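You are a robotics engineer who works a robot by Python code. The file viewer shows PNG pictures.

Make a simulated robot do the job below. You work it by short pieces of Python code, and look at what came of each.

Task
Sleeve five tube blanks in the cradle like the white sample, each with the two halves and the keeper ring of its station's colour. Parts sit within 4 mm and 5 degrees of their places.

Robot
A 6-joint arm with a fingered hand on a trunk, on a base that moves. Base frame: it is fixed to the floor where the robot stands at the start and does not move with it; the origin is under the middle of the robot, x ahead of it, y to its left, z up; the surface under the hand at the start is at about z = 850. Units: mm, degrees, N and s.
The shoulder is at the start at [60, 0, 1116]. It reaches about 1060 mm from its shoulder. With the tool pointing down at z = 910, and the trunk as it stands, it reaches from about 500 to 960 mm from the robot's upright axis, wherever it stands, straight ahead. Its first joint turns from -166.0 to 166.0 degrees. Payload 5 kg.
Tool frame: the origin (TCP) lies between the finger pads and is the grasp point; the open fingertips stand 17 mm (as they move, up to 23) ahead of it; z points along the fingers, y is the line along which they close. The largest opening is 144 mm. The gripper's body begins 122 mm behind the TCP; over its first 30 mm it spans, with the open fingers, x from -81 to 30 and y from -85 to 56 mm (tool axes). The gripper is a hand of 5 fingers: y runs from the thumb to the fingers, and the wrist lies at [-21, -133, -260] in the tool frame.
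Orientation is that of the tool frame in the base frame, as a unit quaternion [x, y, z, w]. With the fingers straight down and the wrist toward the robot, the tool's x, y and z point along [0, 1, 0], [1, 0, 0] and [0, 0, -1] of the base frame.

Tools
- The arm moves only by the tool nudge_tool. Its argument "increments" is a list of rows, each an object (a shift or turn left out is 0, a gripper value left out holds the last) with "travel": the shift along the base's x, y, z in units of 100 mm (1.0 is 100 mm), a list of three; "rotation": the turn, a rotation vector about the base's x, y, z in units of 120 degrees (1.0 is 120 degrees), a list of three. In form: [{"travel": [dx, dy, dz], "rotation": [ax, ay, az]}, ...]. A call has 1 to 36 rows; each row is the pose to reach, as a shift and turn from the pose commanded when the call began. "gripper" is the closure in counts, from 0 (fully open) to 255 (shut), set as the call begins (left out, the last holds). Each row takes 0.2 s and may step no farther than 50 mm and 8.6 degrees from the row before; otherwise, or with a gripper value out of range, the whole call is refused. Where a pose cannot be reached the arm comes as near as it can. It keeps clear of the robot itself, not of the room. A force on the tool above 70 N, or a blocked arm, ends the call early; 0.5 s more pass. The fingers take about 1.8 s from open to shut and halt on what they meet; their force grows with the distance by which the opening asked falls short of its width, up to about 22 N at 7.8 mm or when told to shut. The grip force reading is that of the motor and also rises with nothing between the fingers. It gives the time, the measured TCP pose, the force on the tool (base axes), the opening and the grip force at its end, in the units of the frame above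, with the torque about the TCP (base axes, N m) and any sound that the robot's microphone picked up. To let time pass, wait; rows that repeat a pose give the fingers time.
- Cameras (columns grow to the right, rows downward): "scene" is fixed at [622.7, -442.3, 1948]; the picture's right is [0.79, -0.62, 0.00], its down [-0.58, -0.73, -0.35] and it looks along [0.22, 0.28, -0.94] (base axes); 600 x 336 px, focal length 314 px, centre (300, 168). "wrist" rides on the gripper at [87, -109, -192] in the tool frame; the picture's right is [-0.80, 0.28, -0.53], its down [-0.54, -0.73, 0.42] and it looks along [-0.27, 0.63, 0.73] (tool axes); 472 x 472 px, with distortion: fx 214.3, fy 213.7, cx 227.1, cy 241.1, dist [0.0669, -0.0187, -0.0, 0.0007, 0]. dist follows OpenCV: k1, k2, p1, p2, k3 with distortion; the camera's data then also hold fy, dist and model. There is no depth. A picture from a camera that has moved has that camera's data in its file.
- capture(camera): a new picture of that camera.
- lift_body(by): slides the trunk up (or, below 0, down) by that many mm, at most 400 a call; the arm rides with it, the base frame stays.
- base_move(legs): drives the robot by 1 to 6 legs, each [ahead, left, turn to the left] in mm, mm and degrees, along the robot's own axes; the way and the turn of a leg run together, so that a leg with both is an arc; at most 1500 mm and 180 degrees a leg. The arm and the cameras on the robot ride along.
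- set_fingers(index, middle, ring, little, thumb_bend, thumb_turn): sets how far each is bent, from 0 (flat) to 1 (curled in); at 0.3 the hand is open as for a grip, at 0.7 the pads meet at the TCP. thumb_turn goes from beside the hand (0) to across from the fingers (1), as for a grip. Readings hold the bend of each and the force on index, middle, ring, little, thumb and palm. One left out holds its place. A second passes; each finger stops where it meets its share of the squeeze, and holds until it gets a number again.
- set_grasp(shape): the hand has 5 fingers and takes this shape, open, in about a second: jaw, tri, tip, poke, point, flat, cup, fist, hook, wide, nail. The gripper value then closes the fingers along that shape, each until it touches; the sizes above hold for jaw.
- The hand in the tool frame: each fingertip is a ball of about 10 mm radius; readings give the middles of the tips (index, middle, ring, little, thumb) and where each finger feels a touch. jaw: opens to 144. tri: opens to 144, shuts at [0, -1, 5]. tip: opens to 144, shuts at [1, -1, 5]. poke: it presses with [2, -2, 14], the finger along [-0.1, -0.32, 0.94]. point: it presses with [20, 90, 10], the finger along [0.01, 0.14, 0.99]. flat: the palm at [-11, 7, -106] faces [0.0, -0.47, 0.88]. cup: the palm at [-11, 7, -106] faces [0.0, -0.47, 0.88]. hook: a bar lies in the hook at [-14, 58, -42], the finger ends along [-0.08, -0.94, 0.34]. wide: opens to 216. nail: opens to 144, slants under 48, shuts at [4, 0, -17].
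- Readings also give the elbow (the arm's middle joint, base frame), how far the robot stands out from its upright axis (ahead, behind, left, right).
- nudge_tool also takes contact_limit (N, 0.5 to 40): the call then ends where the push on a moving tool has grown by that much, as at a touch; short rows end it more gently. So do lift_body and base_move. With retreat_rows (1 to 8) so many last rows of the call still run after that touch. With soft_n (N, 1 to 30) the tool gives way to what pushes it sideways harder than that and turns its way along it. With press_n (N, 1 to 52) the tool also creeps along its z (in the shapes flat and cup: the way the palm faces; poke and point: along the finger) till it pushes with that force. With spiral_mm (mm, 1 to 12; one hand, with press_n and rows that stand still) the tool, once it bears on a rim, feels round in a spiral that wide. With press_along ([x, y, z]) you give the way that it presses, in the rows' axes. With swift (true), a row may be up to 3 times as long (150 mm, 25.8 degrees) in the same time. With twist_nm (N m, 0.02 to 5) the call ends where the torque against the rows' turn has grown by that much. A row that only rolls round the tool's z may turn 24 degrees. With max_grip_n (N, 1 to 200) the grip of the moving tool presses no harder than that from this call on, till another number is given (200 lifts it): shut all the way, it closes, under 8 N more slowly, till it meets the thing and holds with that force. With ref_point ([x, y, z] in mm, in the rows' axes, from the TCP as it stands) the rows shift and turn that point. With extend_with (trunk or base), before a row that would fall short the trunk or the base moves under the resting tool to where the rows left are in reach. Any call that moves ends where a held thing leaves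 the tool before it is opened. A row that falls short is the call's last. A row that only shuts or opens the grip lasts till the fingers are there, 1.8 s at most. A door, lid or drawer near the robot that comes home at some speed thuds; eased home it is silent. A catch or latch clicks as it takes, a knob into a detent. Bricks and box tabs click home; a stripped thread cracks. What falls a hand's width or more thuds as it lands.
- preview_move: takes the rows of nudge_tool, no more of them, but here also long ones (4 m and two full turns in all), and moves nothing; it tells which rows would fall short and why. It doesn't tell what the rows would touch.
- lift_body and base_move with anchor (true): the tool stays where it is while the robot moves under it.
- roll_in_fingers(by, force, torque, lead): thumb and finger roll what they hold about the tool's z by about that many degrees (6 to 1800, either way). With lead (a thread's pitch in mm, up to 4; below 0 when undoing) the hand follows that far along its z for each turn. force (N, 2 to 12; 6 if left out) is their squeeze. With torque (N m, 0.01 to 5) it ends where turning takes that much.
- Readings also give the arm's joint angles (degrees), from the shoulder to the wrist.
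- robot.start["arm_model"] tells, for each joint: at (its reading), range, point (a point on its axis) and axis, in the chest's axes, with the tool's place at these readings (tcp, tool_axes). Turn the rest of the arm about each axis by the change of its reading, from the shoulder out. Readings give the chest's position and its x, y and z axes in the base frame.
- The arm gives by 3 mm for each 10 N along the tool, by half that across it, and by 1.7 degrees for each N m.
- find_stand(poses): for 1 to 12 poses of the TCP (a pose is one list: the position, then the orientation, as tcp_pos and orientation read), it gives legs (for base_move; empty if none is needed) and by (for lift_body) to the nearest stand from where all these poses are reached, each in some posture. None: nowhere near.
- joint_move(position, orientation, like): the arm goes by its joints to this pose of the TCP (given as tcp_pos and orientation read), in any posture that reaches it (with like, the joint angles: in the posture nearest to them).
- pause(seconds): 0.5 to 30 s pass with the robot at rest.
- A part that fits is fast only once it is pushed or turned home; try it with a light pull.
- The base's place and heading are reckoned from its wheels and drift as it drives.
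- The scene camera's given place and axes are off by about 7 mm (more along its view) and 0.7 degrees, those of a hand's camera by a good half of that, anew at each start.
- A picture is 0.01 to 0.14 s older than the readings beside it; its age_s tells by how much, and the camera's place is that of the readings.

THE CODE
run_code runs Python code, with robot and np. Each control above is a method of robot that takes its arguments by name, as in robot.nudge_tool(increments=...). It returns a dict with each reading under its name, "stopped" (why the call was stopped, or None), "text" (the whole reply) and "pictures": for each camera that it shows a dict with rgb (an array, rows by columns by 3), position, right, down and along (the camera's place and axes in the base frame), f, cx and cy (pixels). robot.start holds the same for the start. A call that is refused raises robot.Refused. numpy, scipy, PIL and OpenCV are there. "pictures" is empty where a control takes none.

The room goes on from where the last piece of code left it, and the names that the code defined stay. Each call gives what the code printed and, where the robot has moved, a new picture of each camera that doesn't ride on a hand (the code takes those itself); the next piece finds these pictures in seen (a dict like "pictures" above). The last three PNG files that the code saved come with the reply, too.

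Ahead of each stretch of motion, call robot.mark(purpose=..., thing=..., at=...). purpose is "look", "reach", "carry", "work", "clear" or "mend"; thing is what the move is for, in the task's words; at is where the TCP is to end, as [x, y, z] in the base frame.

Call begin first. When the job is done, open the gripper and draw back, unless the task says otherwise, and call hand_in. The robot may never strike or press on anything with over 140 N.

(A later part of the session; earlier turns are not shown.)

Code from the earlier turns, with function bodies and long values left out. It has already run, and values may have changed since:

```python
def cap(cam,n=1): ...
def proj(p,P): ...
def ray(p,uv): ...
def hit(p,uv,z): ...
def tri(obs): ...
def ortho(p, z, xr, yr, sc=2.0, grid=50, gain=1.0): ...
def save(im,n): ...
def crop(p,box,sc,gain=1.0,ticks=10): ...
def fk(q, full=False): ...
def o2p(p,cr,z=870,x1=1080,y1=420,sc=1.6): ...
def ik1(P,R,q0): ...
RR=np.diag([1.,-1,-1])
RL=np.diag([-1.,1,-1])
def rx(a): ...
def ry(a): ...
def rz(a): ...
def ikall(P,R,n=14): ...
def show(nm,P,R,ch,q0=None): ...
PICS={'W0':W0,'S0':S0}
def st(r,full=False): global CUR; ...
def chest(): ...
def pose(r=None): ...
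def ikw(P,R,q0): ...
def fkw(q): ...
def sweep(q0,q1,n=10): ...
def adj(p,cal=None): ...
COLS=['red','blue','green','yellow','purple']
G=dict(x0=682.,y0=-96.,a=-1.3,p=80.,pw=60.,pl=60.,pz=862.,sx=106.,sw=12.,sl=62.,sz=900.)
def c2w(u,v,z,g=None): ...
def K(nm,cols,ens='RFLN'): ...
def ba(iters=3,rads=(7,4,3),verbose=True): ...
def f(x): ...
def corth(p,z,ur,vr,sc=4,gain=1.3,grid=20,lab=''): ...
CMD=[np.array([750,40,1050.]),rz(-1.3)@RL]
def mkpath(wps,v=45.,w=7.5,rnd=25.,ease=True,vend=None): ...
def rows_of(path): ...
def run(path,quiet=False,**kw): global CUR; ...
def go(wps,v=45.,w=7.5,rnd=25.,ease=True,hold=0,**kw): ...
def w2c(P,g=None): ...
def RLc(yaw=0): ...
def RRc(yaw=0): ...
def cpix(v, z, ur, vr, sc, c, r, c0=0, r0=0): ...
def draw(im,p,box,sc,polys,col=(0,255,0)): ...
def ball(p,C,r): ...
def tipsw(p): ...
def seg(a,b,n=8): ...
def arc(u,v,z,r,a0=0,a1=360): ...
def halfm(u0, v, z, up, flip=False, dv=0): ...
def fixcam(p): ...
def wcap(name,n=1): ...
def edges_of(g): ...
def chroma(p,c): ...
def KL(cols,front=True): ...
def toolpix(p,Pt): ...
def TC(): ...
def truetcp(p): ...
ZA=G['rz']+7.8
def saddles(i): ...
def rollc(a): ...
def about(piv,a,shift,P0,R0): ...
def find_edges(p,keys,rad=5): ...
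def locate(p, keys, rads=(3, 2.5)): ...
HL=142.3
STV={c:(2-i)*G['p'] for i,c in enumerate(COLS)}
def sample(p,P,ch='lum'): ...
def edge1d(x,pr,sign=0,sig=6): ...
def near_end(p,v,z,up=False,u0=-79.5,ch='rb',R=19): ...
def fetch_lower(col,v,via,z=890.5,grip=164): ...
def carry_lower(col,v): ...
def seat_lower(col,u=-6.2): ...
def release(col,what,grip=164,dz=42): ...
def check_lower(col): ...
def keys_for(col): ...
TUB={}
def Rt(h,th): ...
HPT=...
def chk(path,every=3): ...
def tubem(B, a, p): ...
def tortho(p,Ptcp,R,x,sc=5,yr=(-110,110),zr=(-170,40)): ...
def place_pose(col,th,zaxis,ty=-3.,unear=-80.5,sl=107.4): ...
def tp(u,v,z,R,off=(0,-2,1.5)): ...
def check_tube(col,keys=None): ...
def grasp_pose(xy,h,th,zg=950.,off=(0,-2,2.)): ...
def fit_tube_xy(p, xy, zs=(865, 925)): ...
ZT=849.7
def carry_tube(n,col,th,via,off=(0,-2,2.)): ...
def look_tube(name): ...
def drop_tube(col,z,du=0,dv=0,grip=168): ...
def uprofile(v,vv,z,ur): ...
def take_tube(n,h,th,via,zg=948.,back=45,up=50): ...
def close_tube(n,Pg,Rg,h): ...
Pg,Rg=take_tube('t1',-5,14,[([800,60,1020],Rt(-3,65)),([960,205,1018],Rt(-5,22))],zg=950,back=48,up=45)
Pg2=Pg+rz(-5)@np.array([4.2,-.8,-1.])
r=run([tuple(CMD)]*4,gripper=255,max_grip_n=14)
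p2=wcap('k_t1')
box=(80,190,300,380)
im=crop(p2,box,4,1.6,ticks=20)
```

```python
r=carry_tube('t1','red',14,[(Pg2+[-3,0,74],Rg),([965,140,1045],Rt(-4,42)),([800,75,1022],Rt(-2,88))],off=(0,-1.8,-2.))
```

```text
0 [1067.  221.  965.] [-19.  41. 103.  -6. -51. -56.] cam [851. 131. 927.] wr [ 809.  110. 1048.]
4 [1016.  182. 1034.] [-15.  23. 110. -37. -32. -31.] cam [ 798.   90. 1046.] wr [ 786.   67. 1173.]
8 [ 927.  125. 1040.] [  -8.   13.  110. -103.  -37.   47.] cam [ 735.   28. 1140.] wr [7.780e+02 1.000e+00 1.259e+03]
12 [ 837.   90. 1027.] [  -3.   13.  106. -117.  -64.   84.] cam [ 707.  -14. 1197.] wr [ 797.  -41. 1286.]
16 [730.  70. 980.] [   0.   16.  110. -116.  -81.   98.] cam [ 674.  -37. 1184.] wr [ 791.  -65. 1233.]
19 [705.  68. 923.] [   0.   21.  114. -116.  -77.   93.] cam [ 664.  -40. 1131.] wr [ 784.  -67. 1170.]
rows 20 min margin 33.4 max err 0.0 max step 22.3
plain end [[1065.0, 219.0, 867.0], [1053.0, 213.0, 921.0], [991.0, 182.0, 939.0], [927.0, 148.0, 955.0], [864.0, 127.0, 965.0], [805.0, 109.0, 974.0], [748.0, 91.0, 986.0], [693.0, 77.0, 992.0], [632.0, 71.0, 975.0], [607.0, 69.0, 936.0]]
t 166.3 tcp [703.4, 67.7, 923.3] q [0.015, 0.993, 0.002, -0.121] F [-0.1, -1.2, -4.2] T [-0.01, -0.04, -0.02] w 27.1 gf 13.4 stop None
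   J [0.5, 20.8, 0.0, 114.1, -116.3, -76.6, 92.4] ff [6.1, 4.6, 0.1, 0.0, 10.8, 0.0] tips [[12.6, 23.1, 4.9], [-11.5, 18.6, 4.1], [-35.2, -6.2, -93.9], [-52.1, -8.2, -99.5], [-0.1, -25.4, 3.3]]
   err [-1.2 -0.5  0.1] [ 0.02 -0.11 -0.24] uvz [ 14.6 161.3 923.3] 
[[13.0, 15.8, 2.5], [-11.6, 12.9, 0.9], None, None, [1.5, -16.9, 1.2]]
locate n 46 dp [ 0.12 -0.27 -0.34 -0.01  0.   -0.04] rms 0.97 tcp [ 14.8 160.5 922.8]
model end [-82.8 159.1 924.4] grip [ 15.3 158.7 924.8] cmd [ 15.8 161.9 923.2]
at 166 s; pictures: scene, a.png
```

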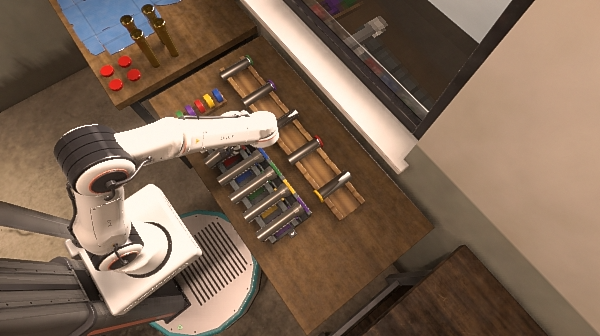

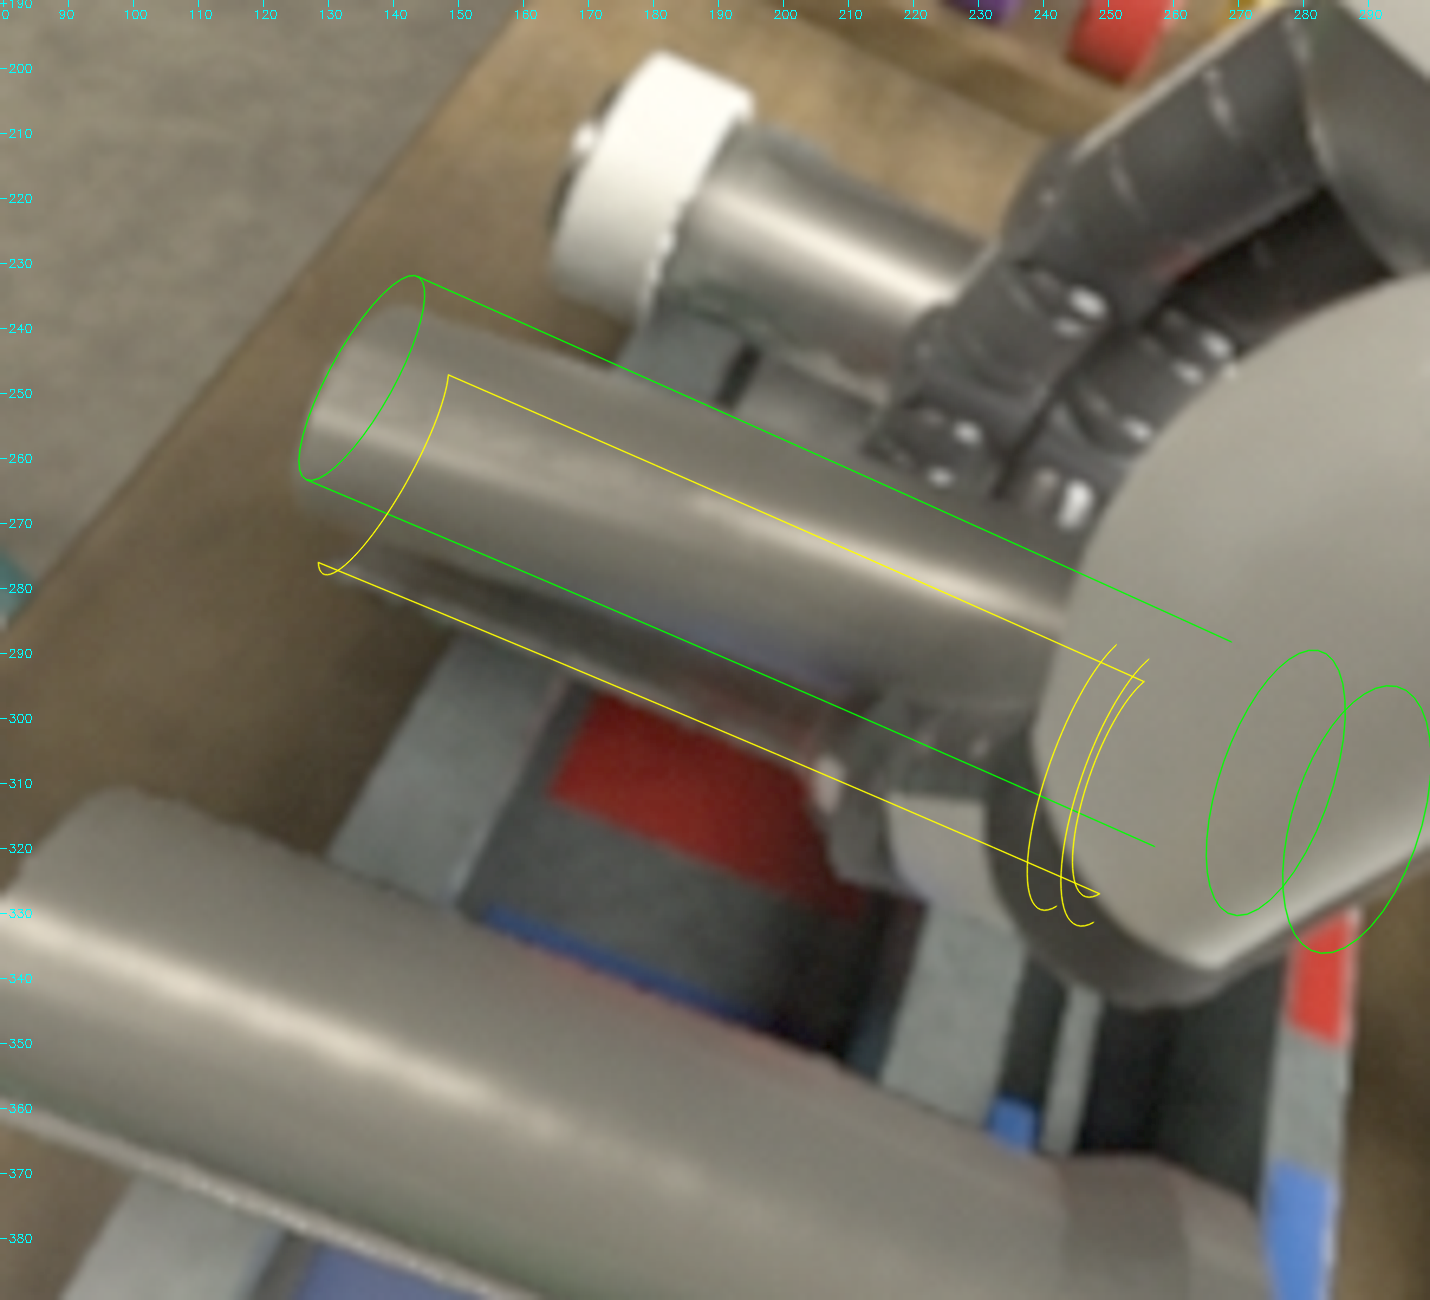

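```python
p=PICS['ht_red']; T,R=truetcp(p)
ph=np.radians(23.5); a_t=np.array([-np.cos(ph),0,-np.sin(ph)]); off=np.array([0,-1.8,-7.0]); s=98.5
A=T+R@off; ax=R@a_t
box=(90,210,270,340); im=crop(p,box,8,1.6); draw(im,p,box,8,tubem(A-s*ax,ax,p)); save(im,'a.png')
print(w2c(A-s*ax),w2c(A),w2c(A+(175-s)*ax))
save(corth(p,ZA-.8,(-95,115),(35,125),6,lab='blue',grid=10,gain=1.6),'b.png')
```

```text
[-80.60525592 159.1288275  913.0109115 ] [ 16.47930681 158.67033083 929.64303285] [ 91.88000781 158.31423951 942.56036568]
at 166 s; pictures: a.png, b.png
```

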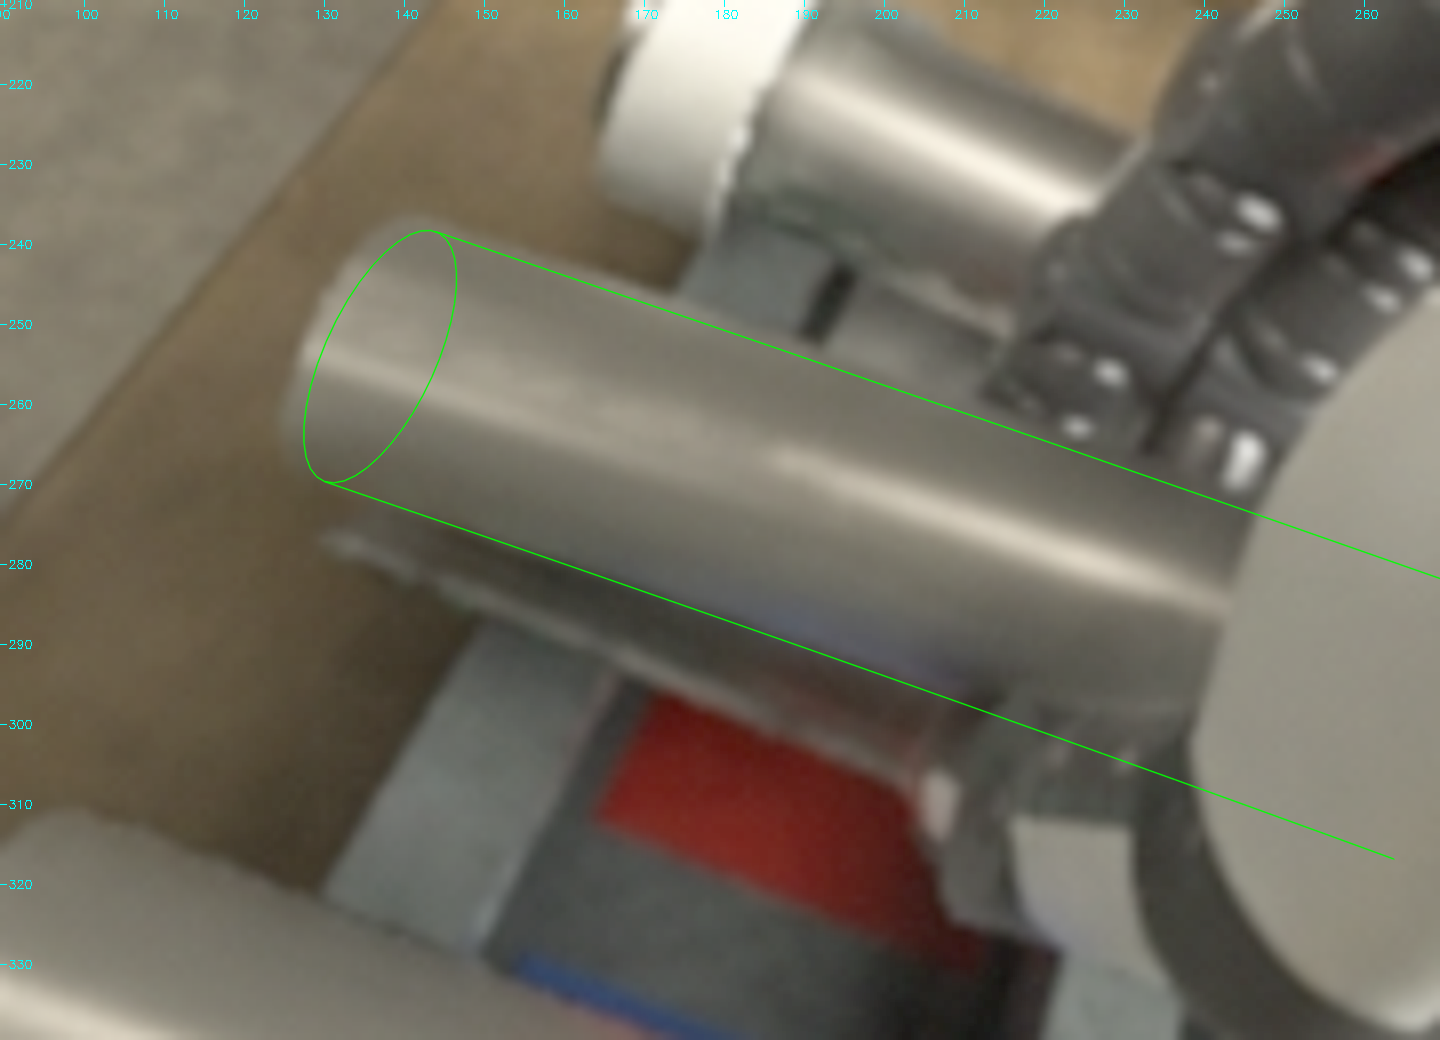

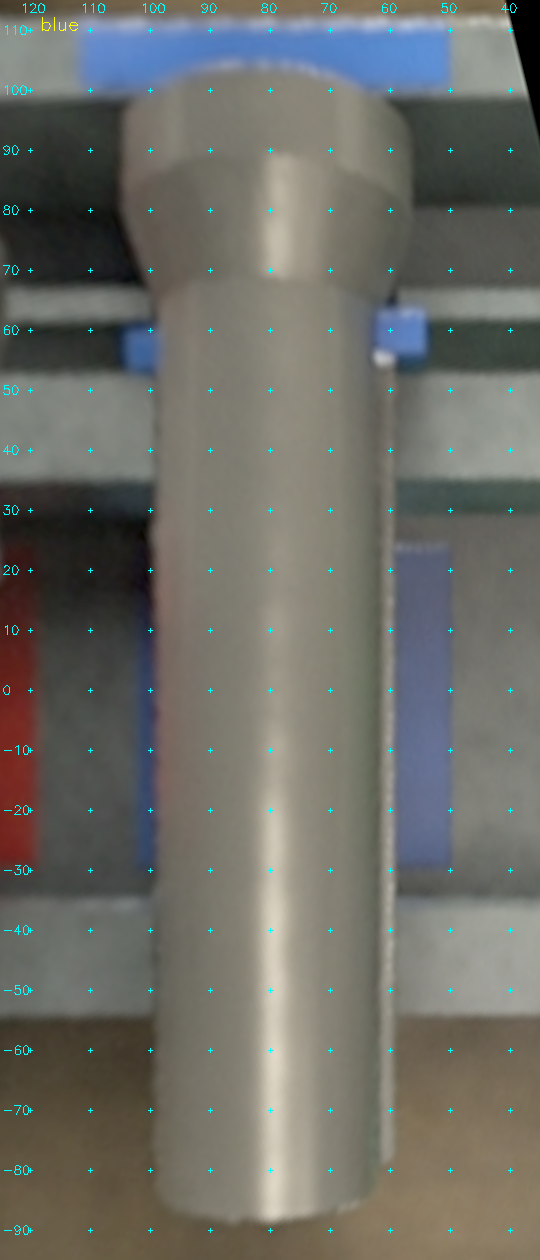

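```python
c=w2c(CMD[0]); R2=Rt(G['a'],109)
r=go([(c2w(c[0]+.2,c[1]-.3,917.5),R2)],v=4,w=2.5,ease=False,contact_limit=3); print(r.get('touch'))
c=w2c(CMD[0]); robot.mark(purpose='clear',thing='tube blank',at=c2w(c[0],c[1],c[2]+48).round().tolist())
run([(c2w(c[0],c[1],c[2]+d),R_) for d,R_ in [(0,R2),(0,R2),(0,R2),(4,R2),(16,Rt(G['a'],106)),(34,Rt(G['a'],101)),(46,Rt(G['a'],97))]],gripper=177)
save(check_tube('red'),'a.png')
```

```text
t 167.6 tcp [703.3, 67.4, 916.5] q [0.015, 0.987, 0.002, -0.162] F [-0.9, 0.0, -1.4] T [-0.01, -0.09, 0.02] w 27.6 gf 13.7 stop None
   J [0.5, 24.9, 0.0, 110.1, -116.0, -81.2, 97.4] ff [6.9, 6.4, 0.1, 0.1, 11.3, 0.0] tips [[11.7, 21.8, 4.9], [-11.5, 18.6, 4.1], [-35.2, -6.2, -93.9], [-52.1, -8.2, -99.5], [-1.2, -25.0, 2.8]]
   err [-1.5 -0.5 -1. ] [-0.06 -0.36 -0.24] uvz [ 14.5 161.  916.5] 
[[11.9, 16.5, 3.3], [-12.3, 14.0, 3.3], None, None, [0.6, -16.4, 0.5]]
t 170.4 tcp [703.0, 67.6, 961.8] q [0.016, 0.998, 0.0, -0.058] F [-0.5, -0.1, 0.1] T [0.0, 0.02, -0.01] w 46.3 gf 0.0 stop None
   J [0.1, 11.8, 0.0, 118.5, -116.6, -73.8, 90.0] ff [0.0, 0.0, 0.0, 0.0, 0.1, 0.0] tips [[12.9, 31.4, 5.2], [-11.8, 31.0, 4.6], [-35.0, -10.0, -78.6], [-51.8, -12.0, -88.0], [0.2, -33.8, 3.7]]
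   err [-1.8 -0.3 -1.7] [-0.12 -0.35 -0.34] uvz [ 14.2 161.2 961.8] 
locate n 46 dp [ 1.11  1.04 -0.27  0.02 -0.01 -0.02] rms 1.02 tcp [ 14.2 162.  961.7]
at 170 s; pictures: scene, a.png
```

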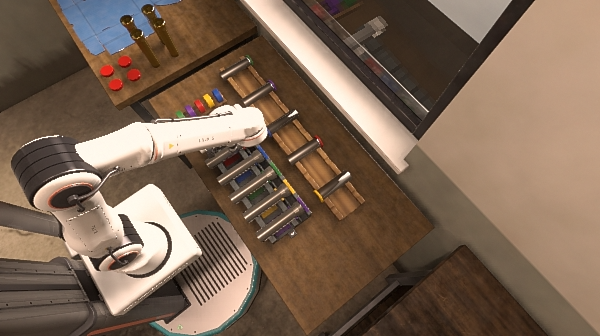

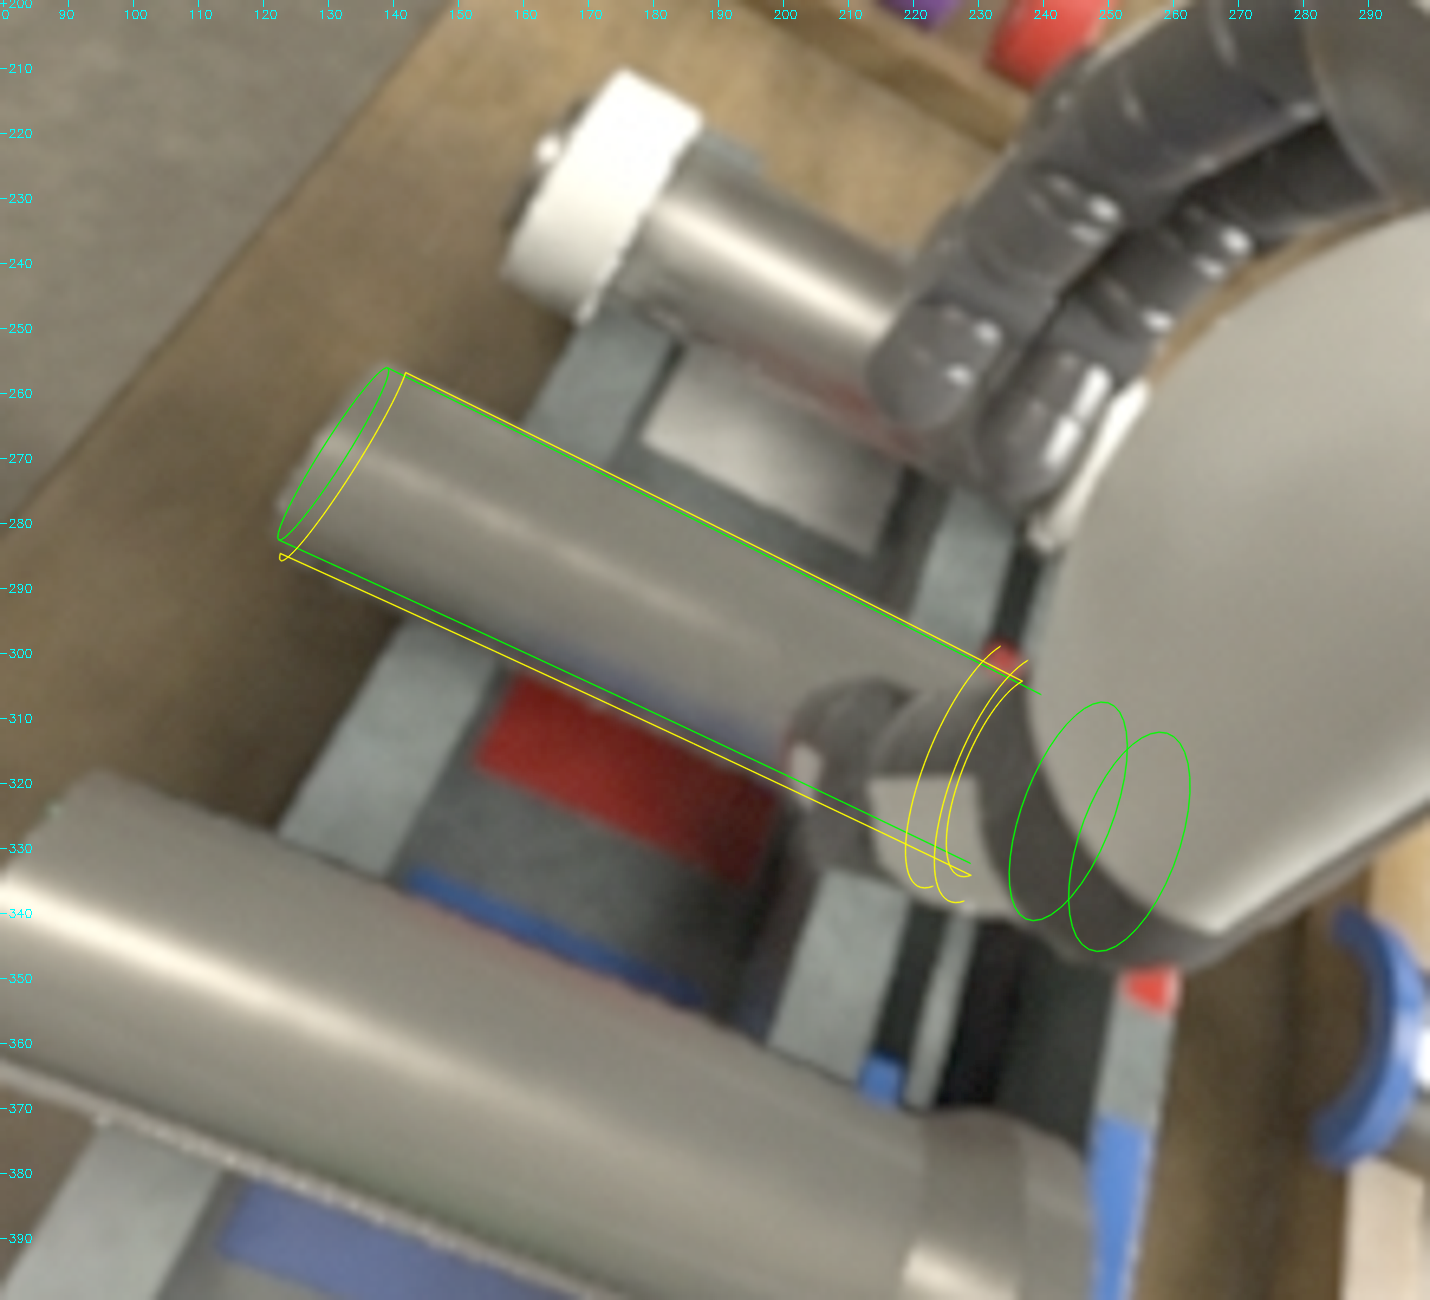

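```python
ZU=873.3
def sil_fit(p,v,z,us,half=True,R=20.6,rad=5,sides=(-1,1)):
    C=w2c(adj(p)['position']); out={}
    for s in sides:
        d=np.array([C[1]-v,C[2]-z]); D=np.linalg.norm(d); th=np.arctan2(d[1],d[0])-s*np.arccos(R/D)   # tangent point angle
        if half and np.sin(th)<0: th=0 if s>0 else np.pi
        pv,pz=v+R*np.cos(th),z+R*np.sin(th); ts=np.arange(-rad,rad,.1); res=[]
        for u in us:
            uu=u+np.arange(-4,4.1,1.)
            P=c2w(uu[None,:]+0*ts[:,None],pv+ts[:,None]+0*uu,np.full((len(ts),len(uu)),pz))
            res.append(edge1d(ts,sample(p,P,'rb').mean(1),s))
        out[s]=np.array(res)
    return out
def fit_upper(name,v,us,sides=(-1,1)):
    o=sil_fit(PICS[name],v,ZU,us,sides=sides); m=np.mean([o[s] for s in sides],0); k=np.polyfit(np.array(us)-235,m,1)
    print(name,'v',round(v+k[1],1),'yaw',round(np.degrees(k[0]),2),{s:o[s].round(1).tolist() for s in o})
US=[181,205,225,245,275]
fit_upper('g_blue',303,US); fit_upper('g_green',2,US); fit_upper('W3',151,US); fit_upper('W5',151,US); fit_upper('g_purple',-163,US); fit_upper('g_blue',459,[172,181,200]); fit_upper('W1',2,US); fit_upper('W1',-163,US);fit_upper('W0',459,US)
ims=[corth(PICS[n],ZU,(150,325),(v-40,v+40),4,lab=n,grid=10,gain=1.5) for n,v in [('g_blue',459),('g_blue',303),('W5',151),('g_green',2),('g_purple',-163)]]
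save(np.hstack(ims),'a.png')
print(near_end(PICS['g_blue'],303,ZU,True,164),near_end(PICS['g_green'],2,ZU,True,164),near_end(PICS['g_blue'],459,ZU,True,160))
```

```text
g_blue v 306.7 yaw 0.22 {-1: [2.8, 4.3, 4.4, 4.6, 4.5], 1: [3.0, 4.1, 3.7, 2.6, 2.8]}
g_green v 4.6 yaw -1.67 {-1: [4.6, 3.6, 2.9, 2.7, 2.7], 1: [3.2, 3.9, 2.4, 2.8, -0.4]}
W3 v 151.7 yaw -0.36 {-1: [2.8, 1.0, 0.1, 0.0, 2.9], 1: [-0.7, 1.3, 1.0, 1.5, -1.8]}
W5 v 151.7 yaw -0.79 {-1: [2.9, 3.2, -0.5, 0.0, 3.4], 1: [-0.3, 1.0, 0.8, -0.5, -1.9]}
g_purple v -164.0 yaw -0.94 {-1: [0.7, -1.0, -1.6, -1.6, -1.5], 1: [-0.8, -0.8, 0.1, -0.4, -2.1]}
g_blue v 463.1 yaw 0.27 {-1: [4.1, 3.1, 4.4], 1: [4.2, 3.4, 3.8]}
W1 v 3.1 yaw -0.72 {-1: [3.4, 2.7, 1.9, 1.1, 3.1], 1: [0.3, -0.1, -0.1, 2.1, -2.4]}
code29:11: RuntimeWarning: invalid value encountered in scalar divide
  w=np.clip(g-.5*g[j],0,None)*(np.abs(x-x[j])<2.5); return (w*x).sum()/w.sum()
W1 v nan yaw nan {-1: [1.2, -1.2, 0.7, -1.8, -1.3], 1: [nan, -2.5, -2.9, -1.7, -3.3]}
W0 v 461.1 yaw -1.03 {-1: [2.6, 4.9, -3.9, -2.7, 2.1], 1: [4.2, 3.9, 3.8, 3.9, 3.6]}
162.34634994632273 160.24726661999296 158.09081469865626
at 170 s; pictures: a.png
```

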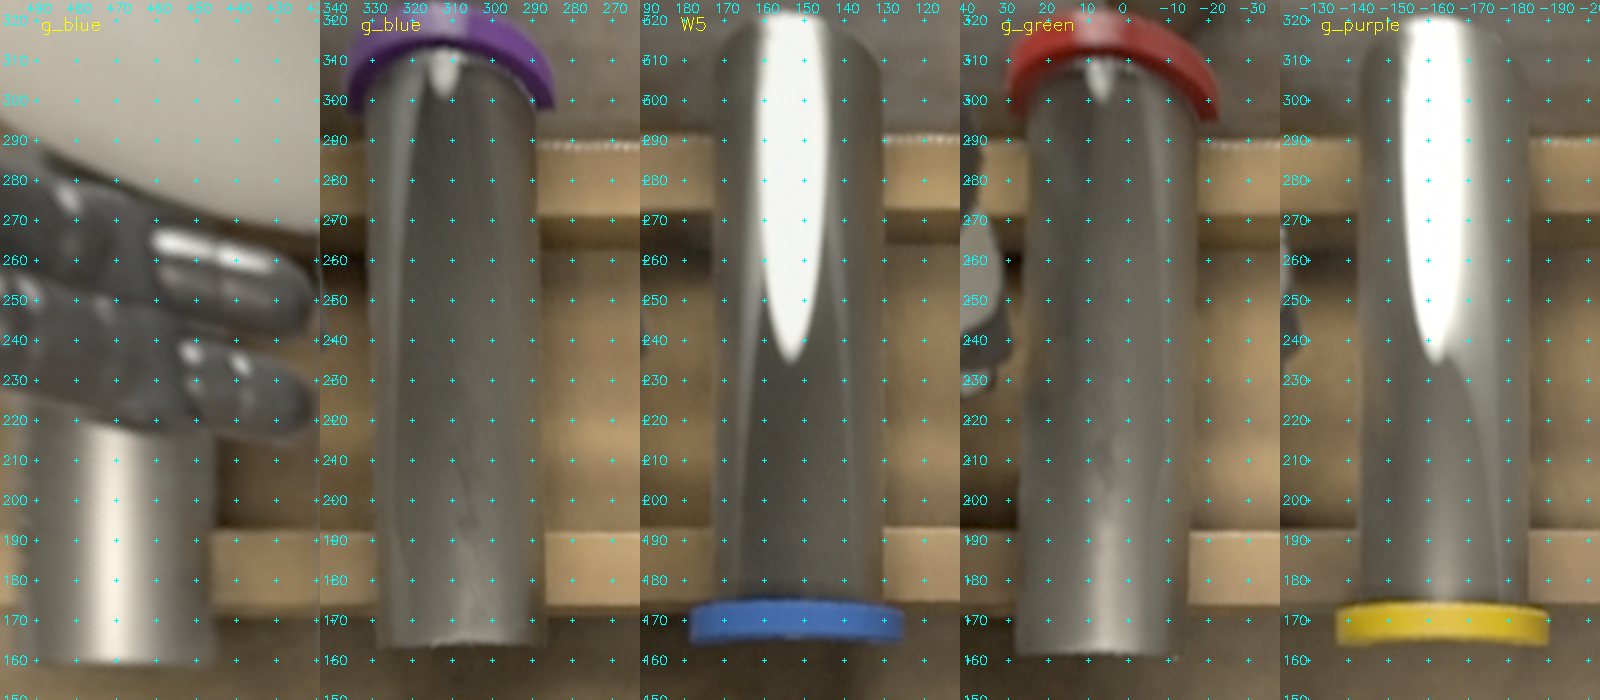

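```python
import inspect
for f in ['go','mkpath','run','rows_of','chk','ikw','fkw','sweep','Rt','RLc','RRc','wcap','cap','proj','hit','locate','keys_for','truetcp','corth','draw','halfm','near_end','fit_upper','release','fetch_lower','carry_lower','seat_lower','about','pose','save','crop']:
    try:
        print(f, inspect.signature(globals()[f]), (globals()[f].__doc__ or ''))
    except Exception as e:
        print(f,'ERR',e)
print(CMD)
print(list(PICS.keys()))
p=cap('scene')
from PIL import Image
Image.fromarray(p['rgb']).resize((1800,1008),Image.LANCZOS).save('s.png')
```

```text
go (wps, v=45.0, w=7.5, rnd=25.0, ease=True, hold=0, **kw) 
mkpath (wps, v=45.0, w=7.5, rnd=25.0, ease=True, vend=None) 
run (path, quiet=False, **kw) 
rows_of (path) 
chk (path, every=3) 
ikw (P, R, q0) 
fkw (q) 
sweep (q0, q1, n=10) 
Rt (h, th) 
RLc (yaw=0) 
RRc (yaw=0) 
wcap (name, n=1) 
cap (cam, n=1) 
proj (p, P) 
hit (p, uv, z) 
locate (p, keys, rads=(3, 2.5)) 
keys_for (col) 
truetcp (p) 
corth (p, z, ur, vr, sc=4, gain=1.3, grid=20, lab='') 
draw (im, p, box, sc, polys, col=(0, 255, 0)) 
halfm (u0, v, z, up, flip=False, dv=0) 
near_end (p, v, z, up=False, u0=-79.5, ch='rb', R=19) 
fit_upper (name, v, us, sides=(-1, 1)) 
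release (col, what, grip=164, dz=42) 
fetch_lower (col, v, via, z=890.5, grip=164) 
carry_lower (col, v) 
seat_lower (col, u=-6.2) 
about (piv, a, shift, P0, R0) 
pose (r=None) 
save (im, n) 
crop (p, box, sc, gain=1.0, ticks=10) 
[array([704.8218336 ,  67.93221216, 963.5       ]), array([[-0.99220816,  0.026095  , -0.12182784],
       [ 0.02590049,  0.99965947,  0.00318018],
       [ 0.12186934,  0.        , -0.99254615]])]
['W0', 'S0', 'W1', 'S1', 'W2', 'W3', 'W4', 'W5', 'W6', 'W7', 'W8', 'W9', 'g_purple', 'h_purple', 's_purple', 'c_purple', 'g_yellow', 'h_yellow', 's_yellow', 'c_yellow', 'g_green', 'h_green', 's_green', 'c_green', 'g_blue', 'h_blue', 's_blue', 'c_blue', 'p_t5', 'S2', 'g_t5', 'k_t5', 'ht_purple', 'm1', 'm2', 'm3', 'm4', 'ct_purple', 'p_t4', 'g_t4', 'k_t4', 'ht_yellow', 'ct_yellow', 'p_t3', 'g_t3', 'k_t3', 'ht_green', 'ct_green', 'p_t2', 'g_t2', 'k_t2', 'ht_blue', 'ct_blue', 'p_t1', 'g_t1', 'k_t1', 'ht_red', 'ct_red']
at 170 s; pictures: s.png
```

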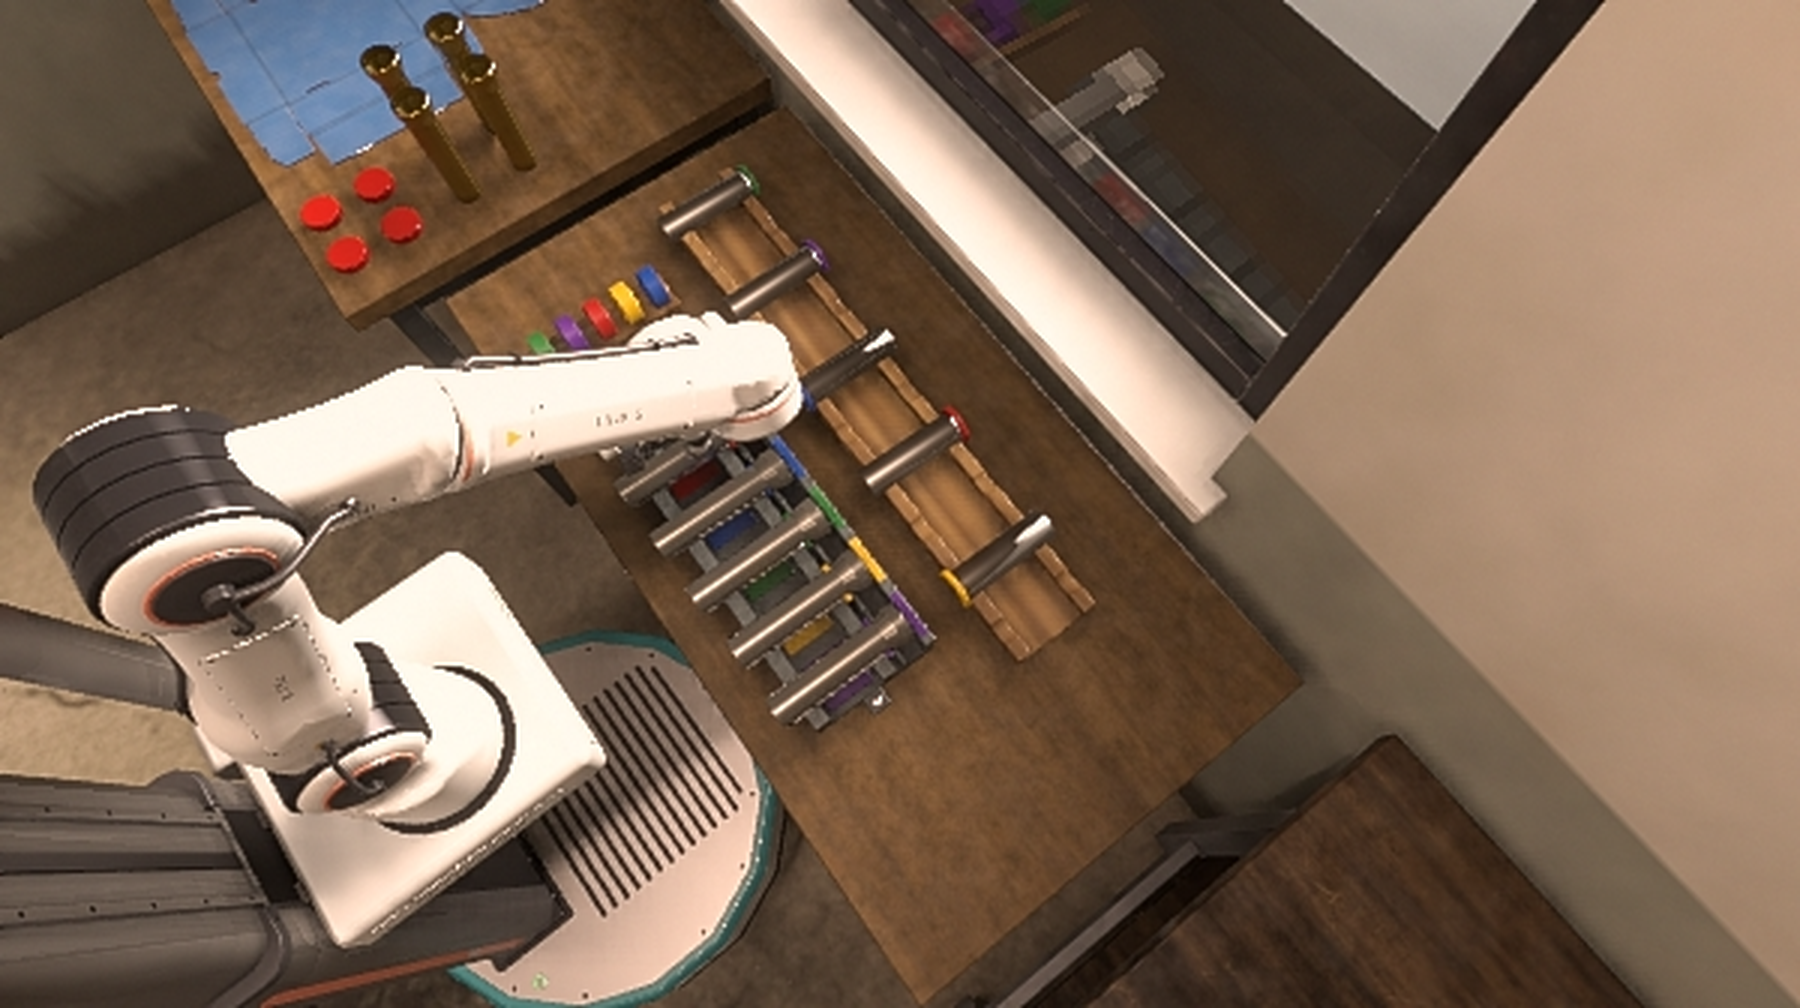

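```python
import dis
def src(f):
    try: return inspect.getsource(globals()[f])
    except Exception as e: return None
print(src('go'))
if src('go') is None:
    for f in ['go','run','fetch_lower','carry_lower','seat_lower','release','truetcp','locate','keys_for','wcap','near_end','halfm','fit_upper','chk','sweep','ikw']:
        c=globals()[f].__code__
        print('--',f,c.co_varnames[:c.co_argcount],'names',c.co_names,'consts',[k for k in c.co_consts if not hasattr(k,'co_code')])
print(G,STV,ZA,ZU,ZT,HL,COLS)
print(RL,RR)
p=PICS['ct_red']
save(crop(p,(0,0,472,472),2.2,ticks=50),'a.png')
```

```text
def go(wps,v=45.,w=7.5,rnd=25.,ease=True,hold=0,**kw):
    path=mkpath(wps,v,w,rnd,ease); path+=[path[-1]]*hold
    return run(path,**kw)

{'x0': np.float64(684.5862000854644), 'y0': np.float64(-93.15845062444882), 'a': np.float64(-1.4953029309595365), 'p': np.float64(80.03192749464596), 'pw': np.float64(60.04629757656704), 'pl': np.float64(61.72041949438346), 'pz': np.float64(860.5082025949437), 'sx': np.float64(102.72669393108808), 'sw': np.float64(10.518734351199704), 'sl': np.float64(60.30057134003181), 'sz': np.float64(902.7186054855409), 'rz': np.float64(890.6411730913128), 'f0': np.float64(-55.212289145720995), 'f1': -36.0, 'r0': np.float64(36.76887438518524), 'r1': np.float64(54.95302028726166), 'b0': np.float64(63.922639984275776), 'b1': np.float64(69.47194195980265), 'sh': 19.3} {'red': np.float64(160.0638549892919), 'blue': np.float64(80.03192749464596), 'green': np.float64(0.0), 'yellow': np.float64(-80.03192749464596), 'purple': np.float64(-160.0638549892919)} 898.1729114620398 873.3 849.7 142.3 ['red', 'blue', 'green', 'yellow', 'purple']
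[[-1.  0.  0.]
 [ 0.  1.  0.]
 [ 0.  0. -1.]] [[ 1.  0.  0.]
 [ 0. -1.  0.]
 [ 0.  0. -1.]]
at 170 s; pictures: a.png
```

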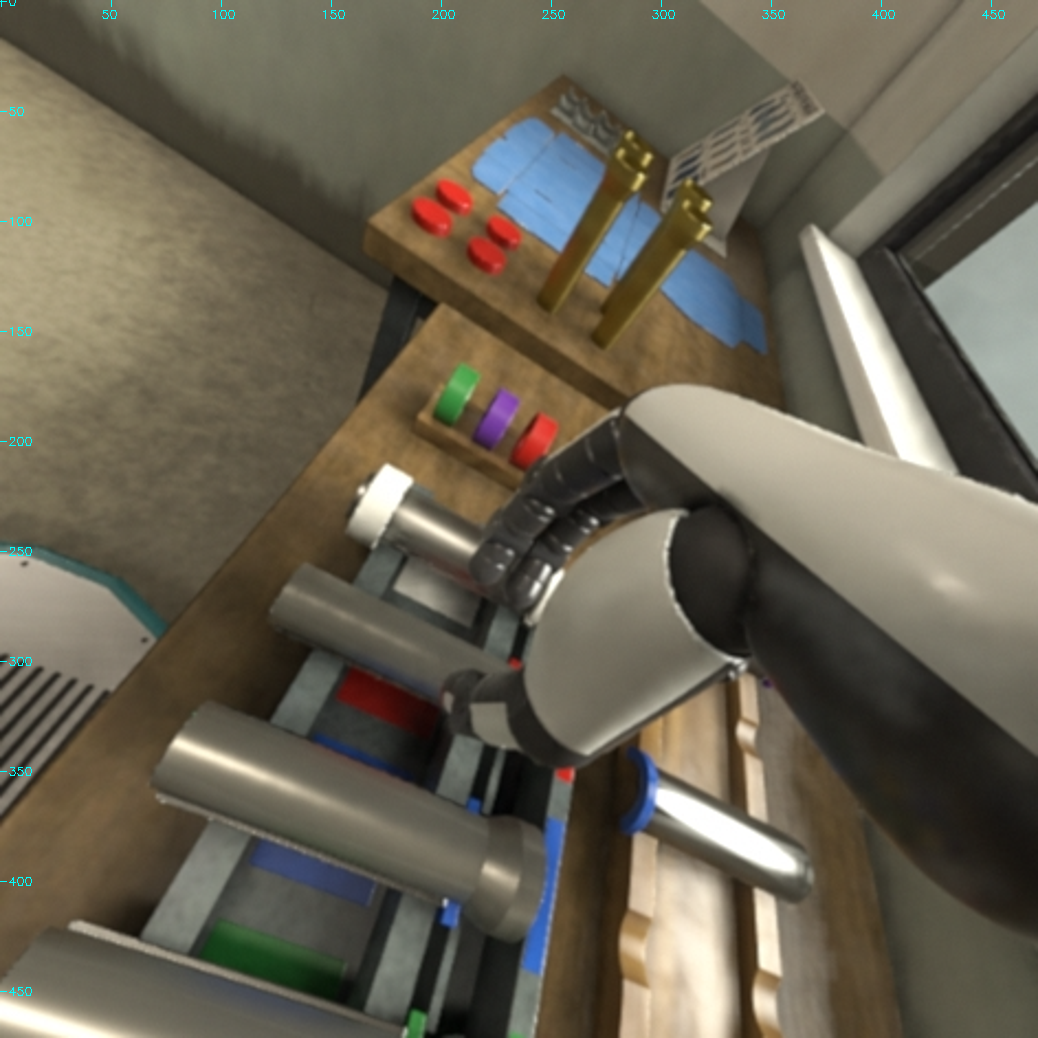

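```python
print(CUR['text'])
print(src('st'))
print(HPT)
ims=[]
for n in ['W3','W6','W7','W8','W9','g_blue']:
    p=PICS[n]; print(n,w2c(p['tcp']).round(),w2c(p['position']).round())
```

```text
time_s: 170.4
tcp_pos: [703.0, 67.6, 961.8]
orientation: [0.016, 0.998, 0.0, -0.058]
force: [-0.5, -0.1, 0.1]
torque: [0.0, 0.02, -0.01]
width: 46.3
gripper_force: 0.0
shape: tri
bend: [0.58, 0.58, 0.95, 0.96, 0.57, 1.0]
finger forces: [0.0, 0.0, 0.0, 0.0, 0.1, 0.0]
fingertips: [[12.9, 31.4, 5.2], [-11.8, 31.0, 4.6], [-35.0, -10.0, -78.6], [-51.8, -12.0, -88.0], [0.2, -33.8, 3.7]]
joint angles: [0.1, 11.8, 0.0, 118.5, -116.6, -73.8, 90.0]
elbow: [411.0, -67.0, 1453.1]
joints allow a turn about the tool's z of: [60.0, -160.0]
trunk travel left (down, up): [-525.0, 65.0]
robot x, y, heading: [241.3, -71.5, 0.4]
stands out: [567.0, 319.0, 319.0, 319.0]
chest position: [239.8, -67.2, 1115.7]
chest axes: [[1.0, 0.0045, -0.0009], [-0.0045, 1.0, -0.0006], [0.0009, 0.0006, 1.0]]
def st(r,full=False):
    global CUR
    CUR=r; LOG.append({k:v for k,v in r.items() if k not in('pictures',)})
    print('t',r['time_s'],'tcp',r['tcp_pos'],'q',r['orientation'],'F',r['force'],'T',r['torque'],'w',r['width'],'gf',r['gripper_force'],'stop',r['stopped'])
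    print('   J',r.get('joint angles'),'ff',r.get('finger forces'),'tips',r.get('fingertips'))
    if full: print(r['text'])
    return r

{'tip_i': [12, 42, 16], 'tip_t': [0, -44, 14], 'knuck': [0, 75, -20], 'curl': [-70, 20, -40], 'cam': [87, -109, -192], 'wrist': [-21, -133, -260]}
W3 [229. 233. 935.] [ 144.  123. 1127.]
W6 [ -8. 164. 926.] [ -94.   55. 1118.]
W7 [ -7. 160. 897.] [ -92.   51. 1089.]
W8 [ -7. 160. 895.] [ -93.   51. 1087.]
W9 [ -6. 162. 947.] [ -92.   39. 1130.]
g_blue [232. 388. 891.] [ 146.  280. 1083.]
at 170 s; pictures: none, as the robot has not moved
```

```python
UP={'purple':(162.4,307,.5,False),'red':(160.3,4.5,-1,False),'green':(158.1,462.5,0,False),'blue':(163.7,151.7,-.4,True),'yellow':(163.7,-164,-.7,True)}
u0,v,yaw,fl=UP['purple']
wps=[(c2w(190,v-25,962),RLc(yaw)),(c2w(u0+73,v+1.3,940),RLc(yaw)),(c2w(u0+73,v+1.3,912),RLc(yaw))]
path=mkpath(wps,42); chk(path+[(c2w(u0+73,v+1.3,878),RLc(yaw))])
robot.mark(purpose='reach',thing='purple upper half',at=c2w(u0+73,v+1.3,877.8).round().tolist())
r=go(wps,v=42,gripper=160)
p=wcap('pu_purple')
print('near end',near_end(p,v,ZU,True,u0=u0))
fit_upper('pu_purple',v,[172,185,200])
box=(100,170,330,400); im=crop(p,box,4.5,1.3); draw(im,p,box,4.5,halfm(u0,v,ZU,True)); save(im,'a.png')
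```

```text
0 [720.  78. 963.] [  -1.   14.  115. -116.  -74.   91.] cam [ 652.  -29. 1164.] wr [ 766.  -56. 1219.]
3 [816. 141. 963.] [  -7.   26.   98. -117.  -71.   96.] cam [ 736.   33. 1158.] wr [ 846.    7. 1221.]
6 [916. 203. 946.] [ -12.   42.   74. -118.  -72.  103.] cam [ 827.   95. 1138.] wr [ 935.   69. 1206.]
9 [928. 209. 878.] [ -12.   49.   72. -118.  -68.   98.] cam [ 839.  101. 1070.] wr [ 947.   76. 1138.]
rows 10 min margin 32.0 max err 0.0 max step 9.1
t 173.0 tcp [923.6, 210.0, 909.6] q [0.009, 1.0, -0.001, 0.003] F [-0.3, 0.1, -0.1] T [0.0, -0.02, 0.03] w 54.2 gf 0.0 stop None
   J [-12.3, 45.3, 0.0, 73.8, -118.0, -69.1, 100.2] ff [0.1, 0.0, 0.0, 0.0, 0.0, 0.0] tips [[12.3, 36.9, 4.8], [-12.4, 37.4, 5.3], [-35.0, -10.0, -78.6], [-51.8, -12.0, -88.0], [0.2, -38.6, 3.8]]
   err [-4.4  1.1 -2.4] [-0.12 -0.34 -0.04] uvz [231.  309.3 909.6] 
near end 161.34733102364245
pu_purple v 307.6 yaw -1.12 {-1: [2.7, 3.4, 0.8], 1: [0.6, 0.3, 1.5]}
at 173 s; pictures: scene, a.png
```

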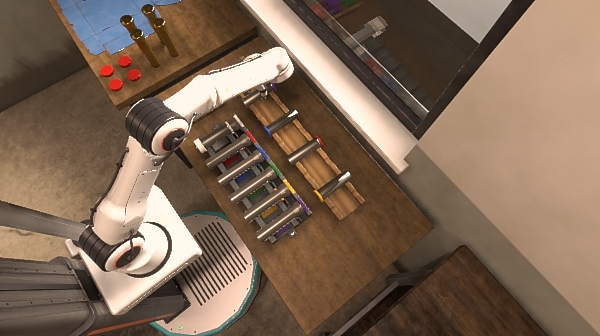

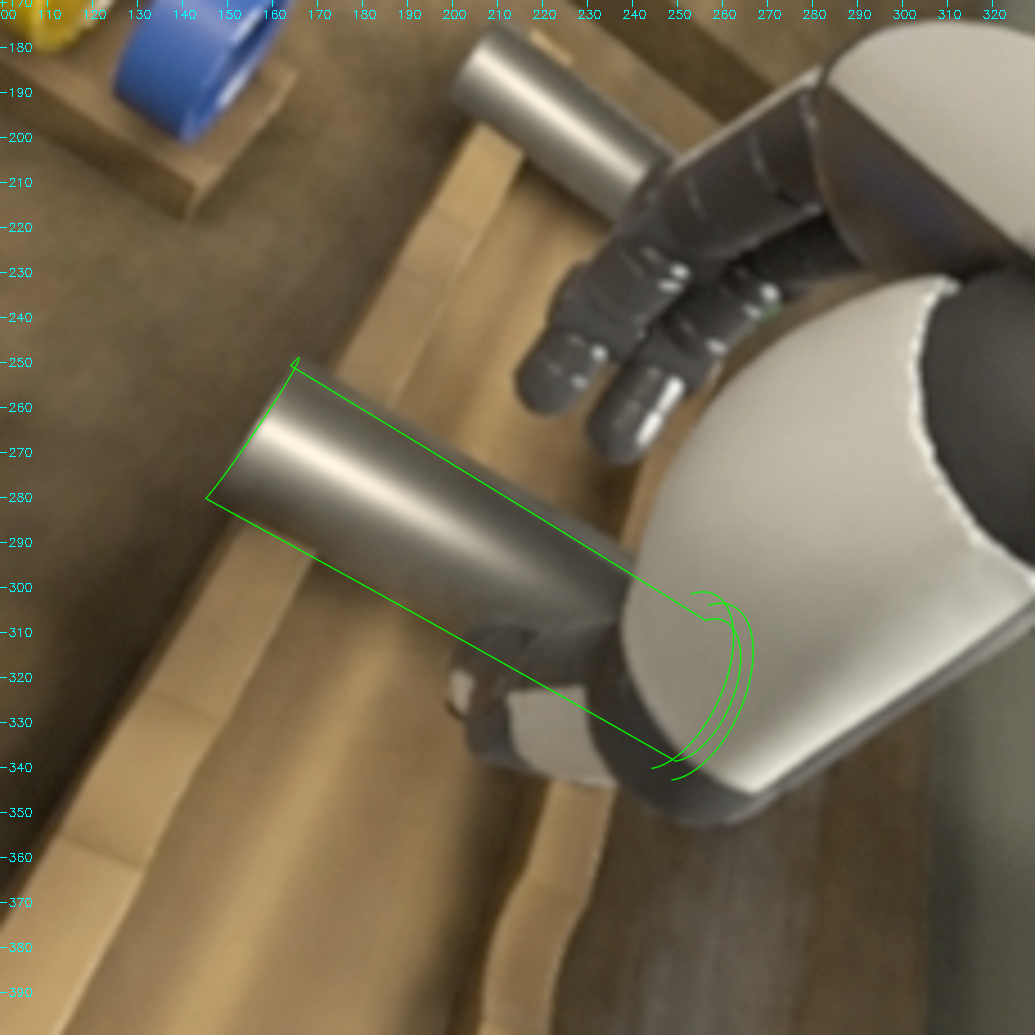

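```python
r=go([(c2w(235,309,877.8),RLc(0.2))],v=10,ease=False,contact_limit=4)
p=wcap('gu_purple'); print('near end',near_end(p,307.5,ZU,True,u0=162))
fit_upper('gu_purple',307.5,[172,185,200])
box=(100,170,330,400); im=crop(p,box,4.5,1.3); draw(im,p,box,4.5,halfm(162,307.5,ZU,True)); save(im,'a.png')
```

```text
t 174.8 tcp [926.1, 209.6, 875.8] q [0.014, 1.0, -0.002, 0.001] F [-0.1, -0.1, 0.4] T [0.0, -0.02, -0.02] w 54.2 gf 0.1 stop None
   J [-12.3, 48.0, 0.0, 74.4, -117.7, -66.1, 97.1] ff [0.0, 0.1, 0.0, 0.1, 0.0, 0.0] tips [[12.3, 36.9, 4.8], [-12.4, 37.4, 5.3], [-35.0, -10.0, -78.6], [-51.8, -12.0, -88.0], [0.2, -38.6, 3.8]]
   err [-1.5 -0.  -2. ] [-0.23 -0.11 -0.31] uvz [233.5 309.  875.8] 
near end 163.50946518169744
gu_purple v 308.4 yaw -0.43 {-1: [2.1, 2.9, 0.5], 1: [0.4, 0.2, 1.6]}
at 175 s; pictures: scene, a.png
```

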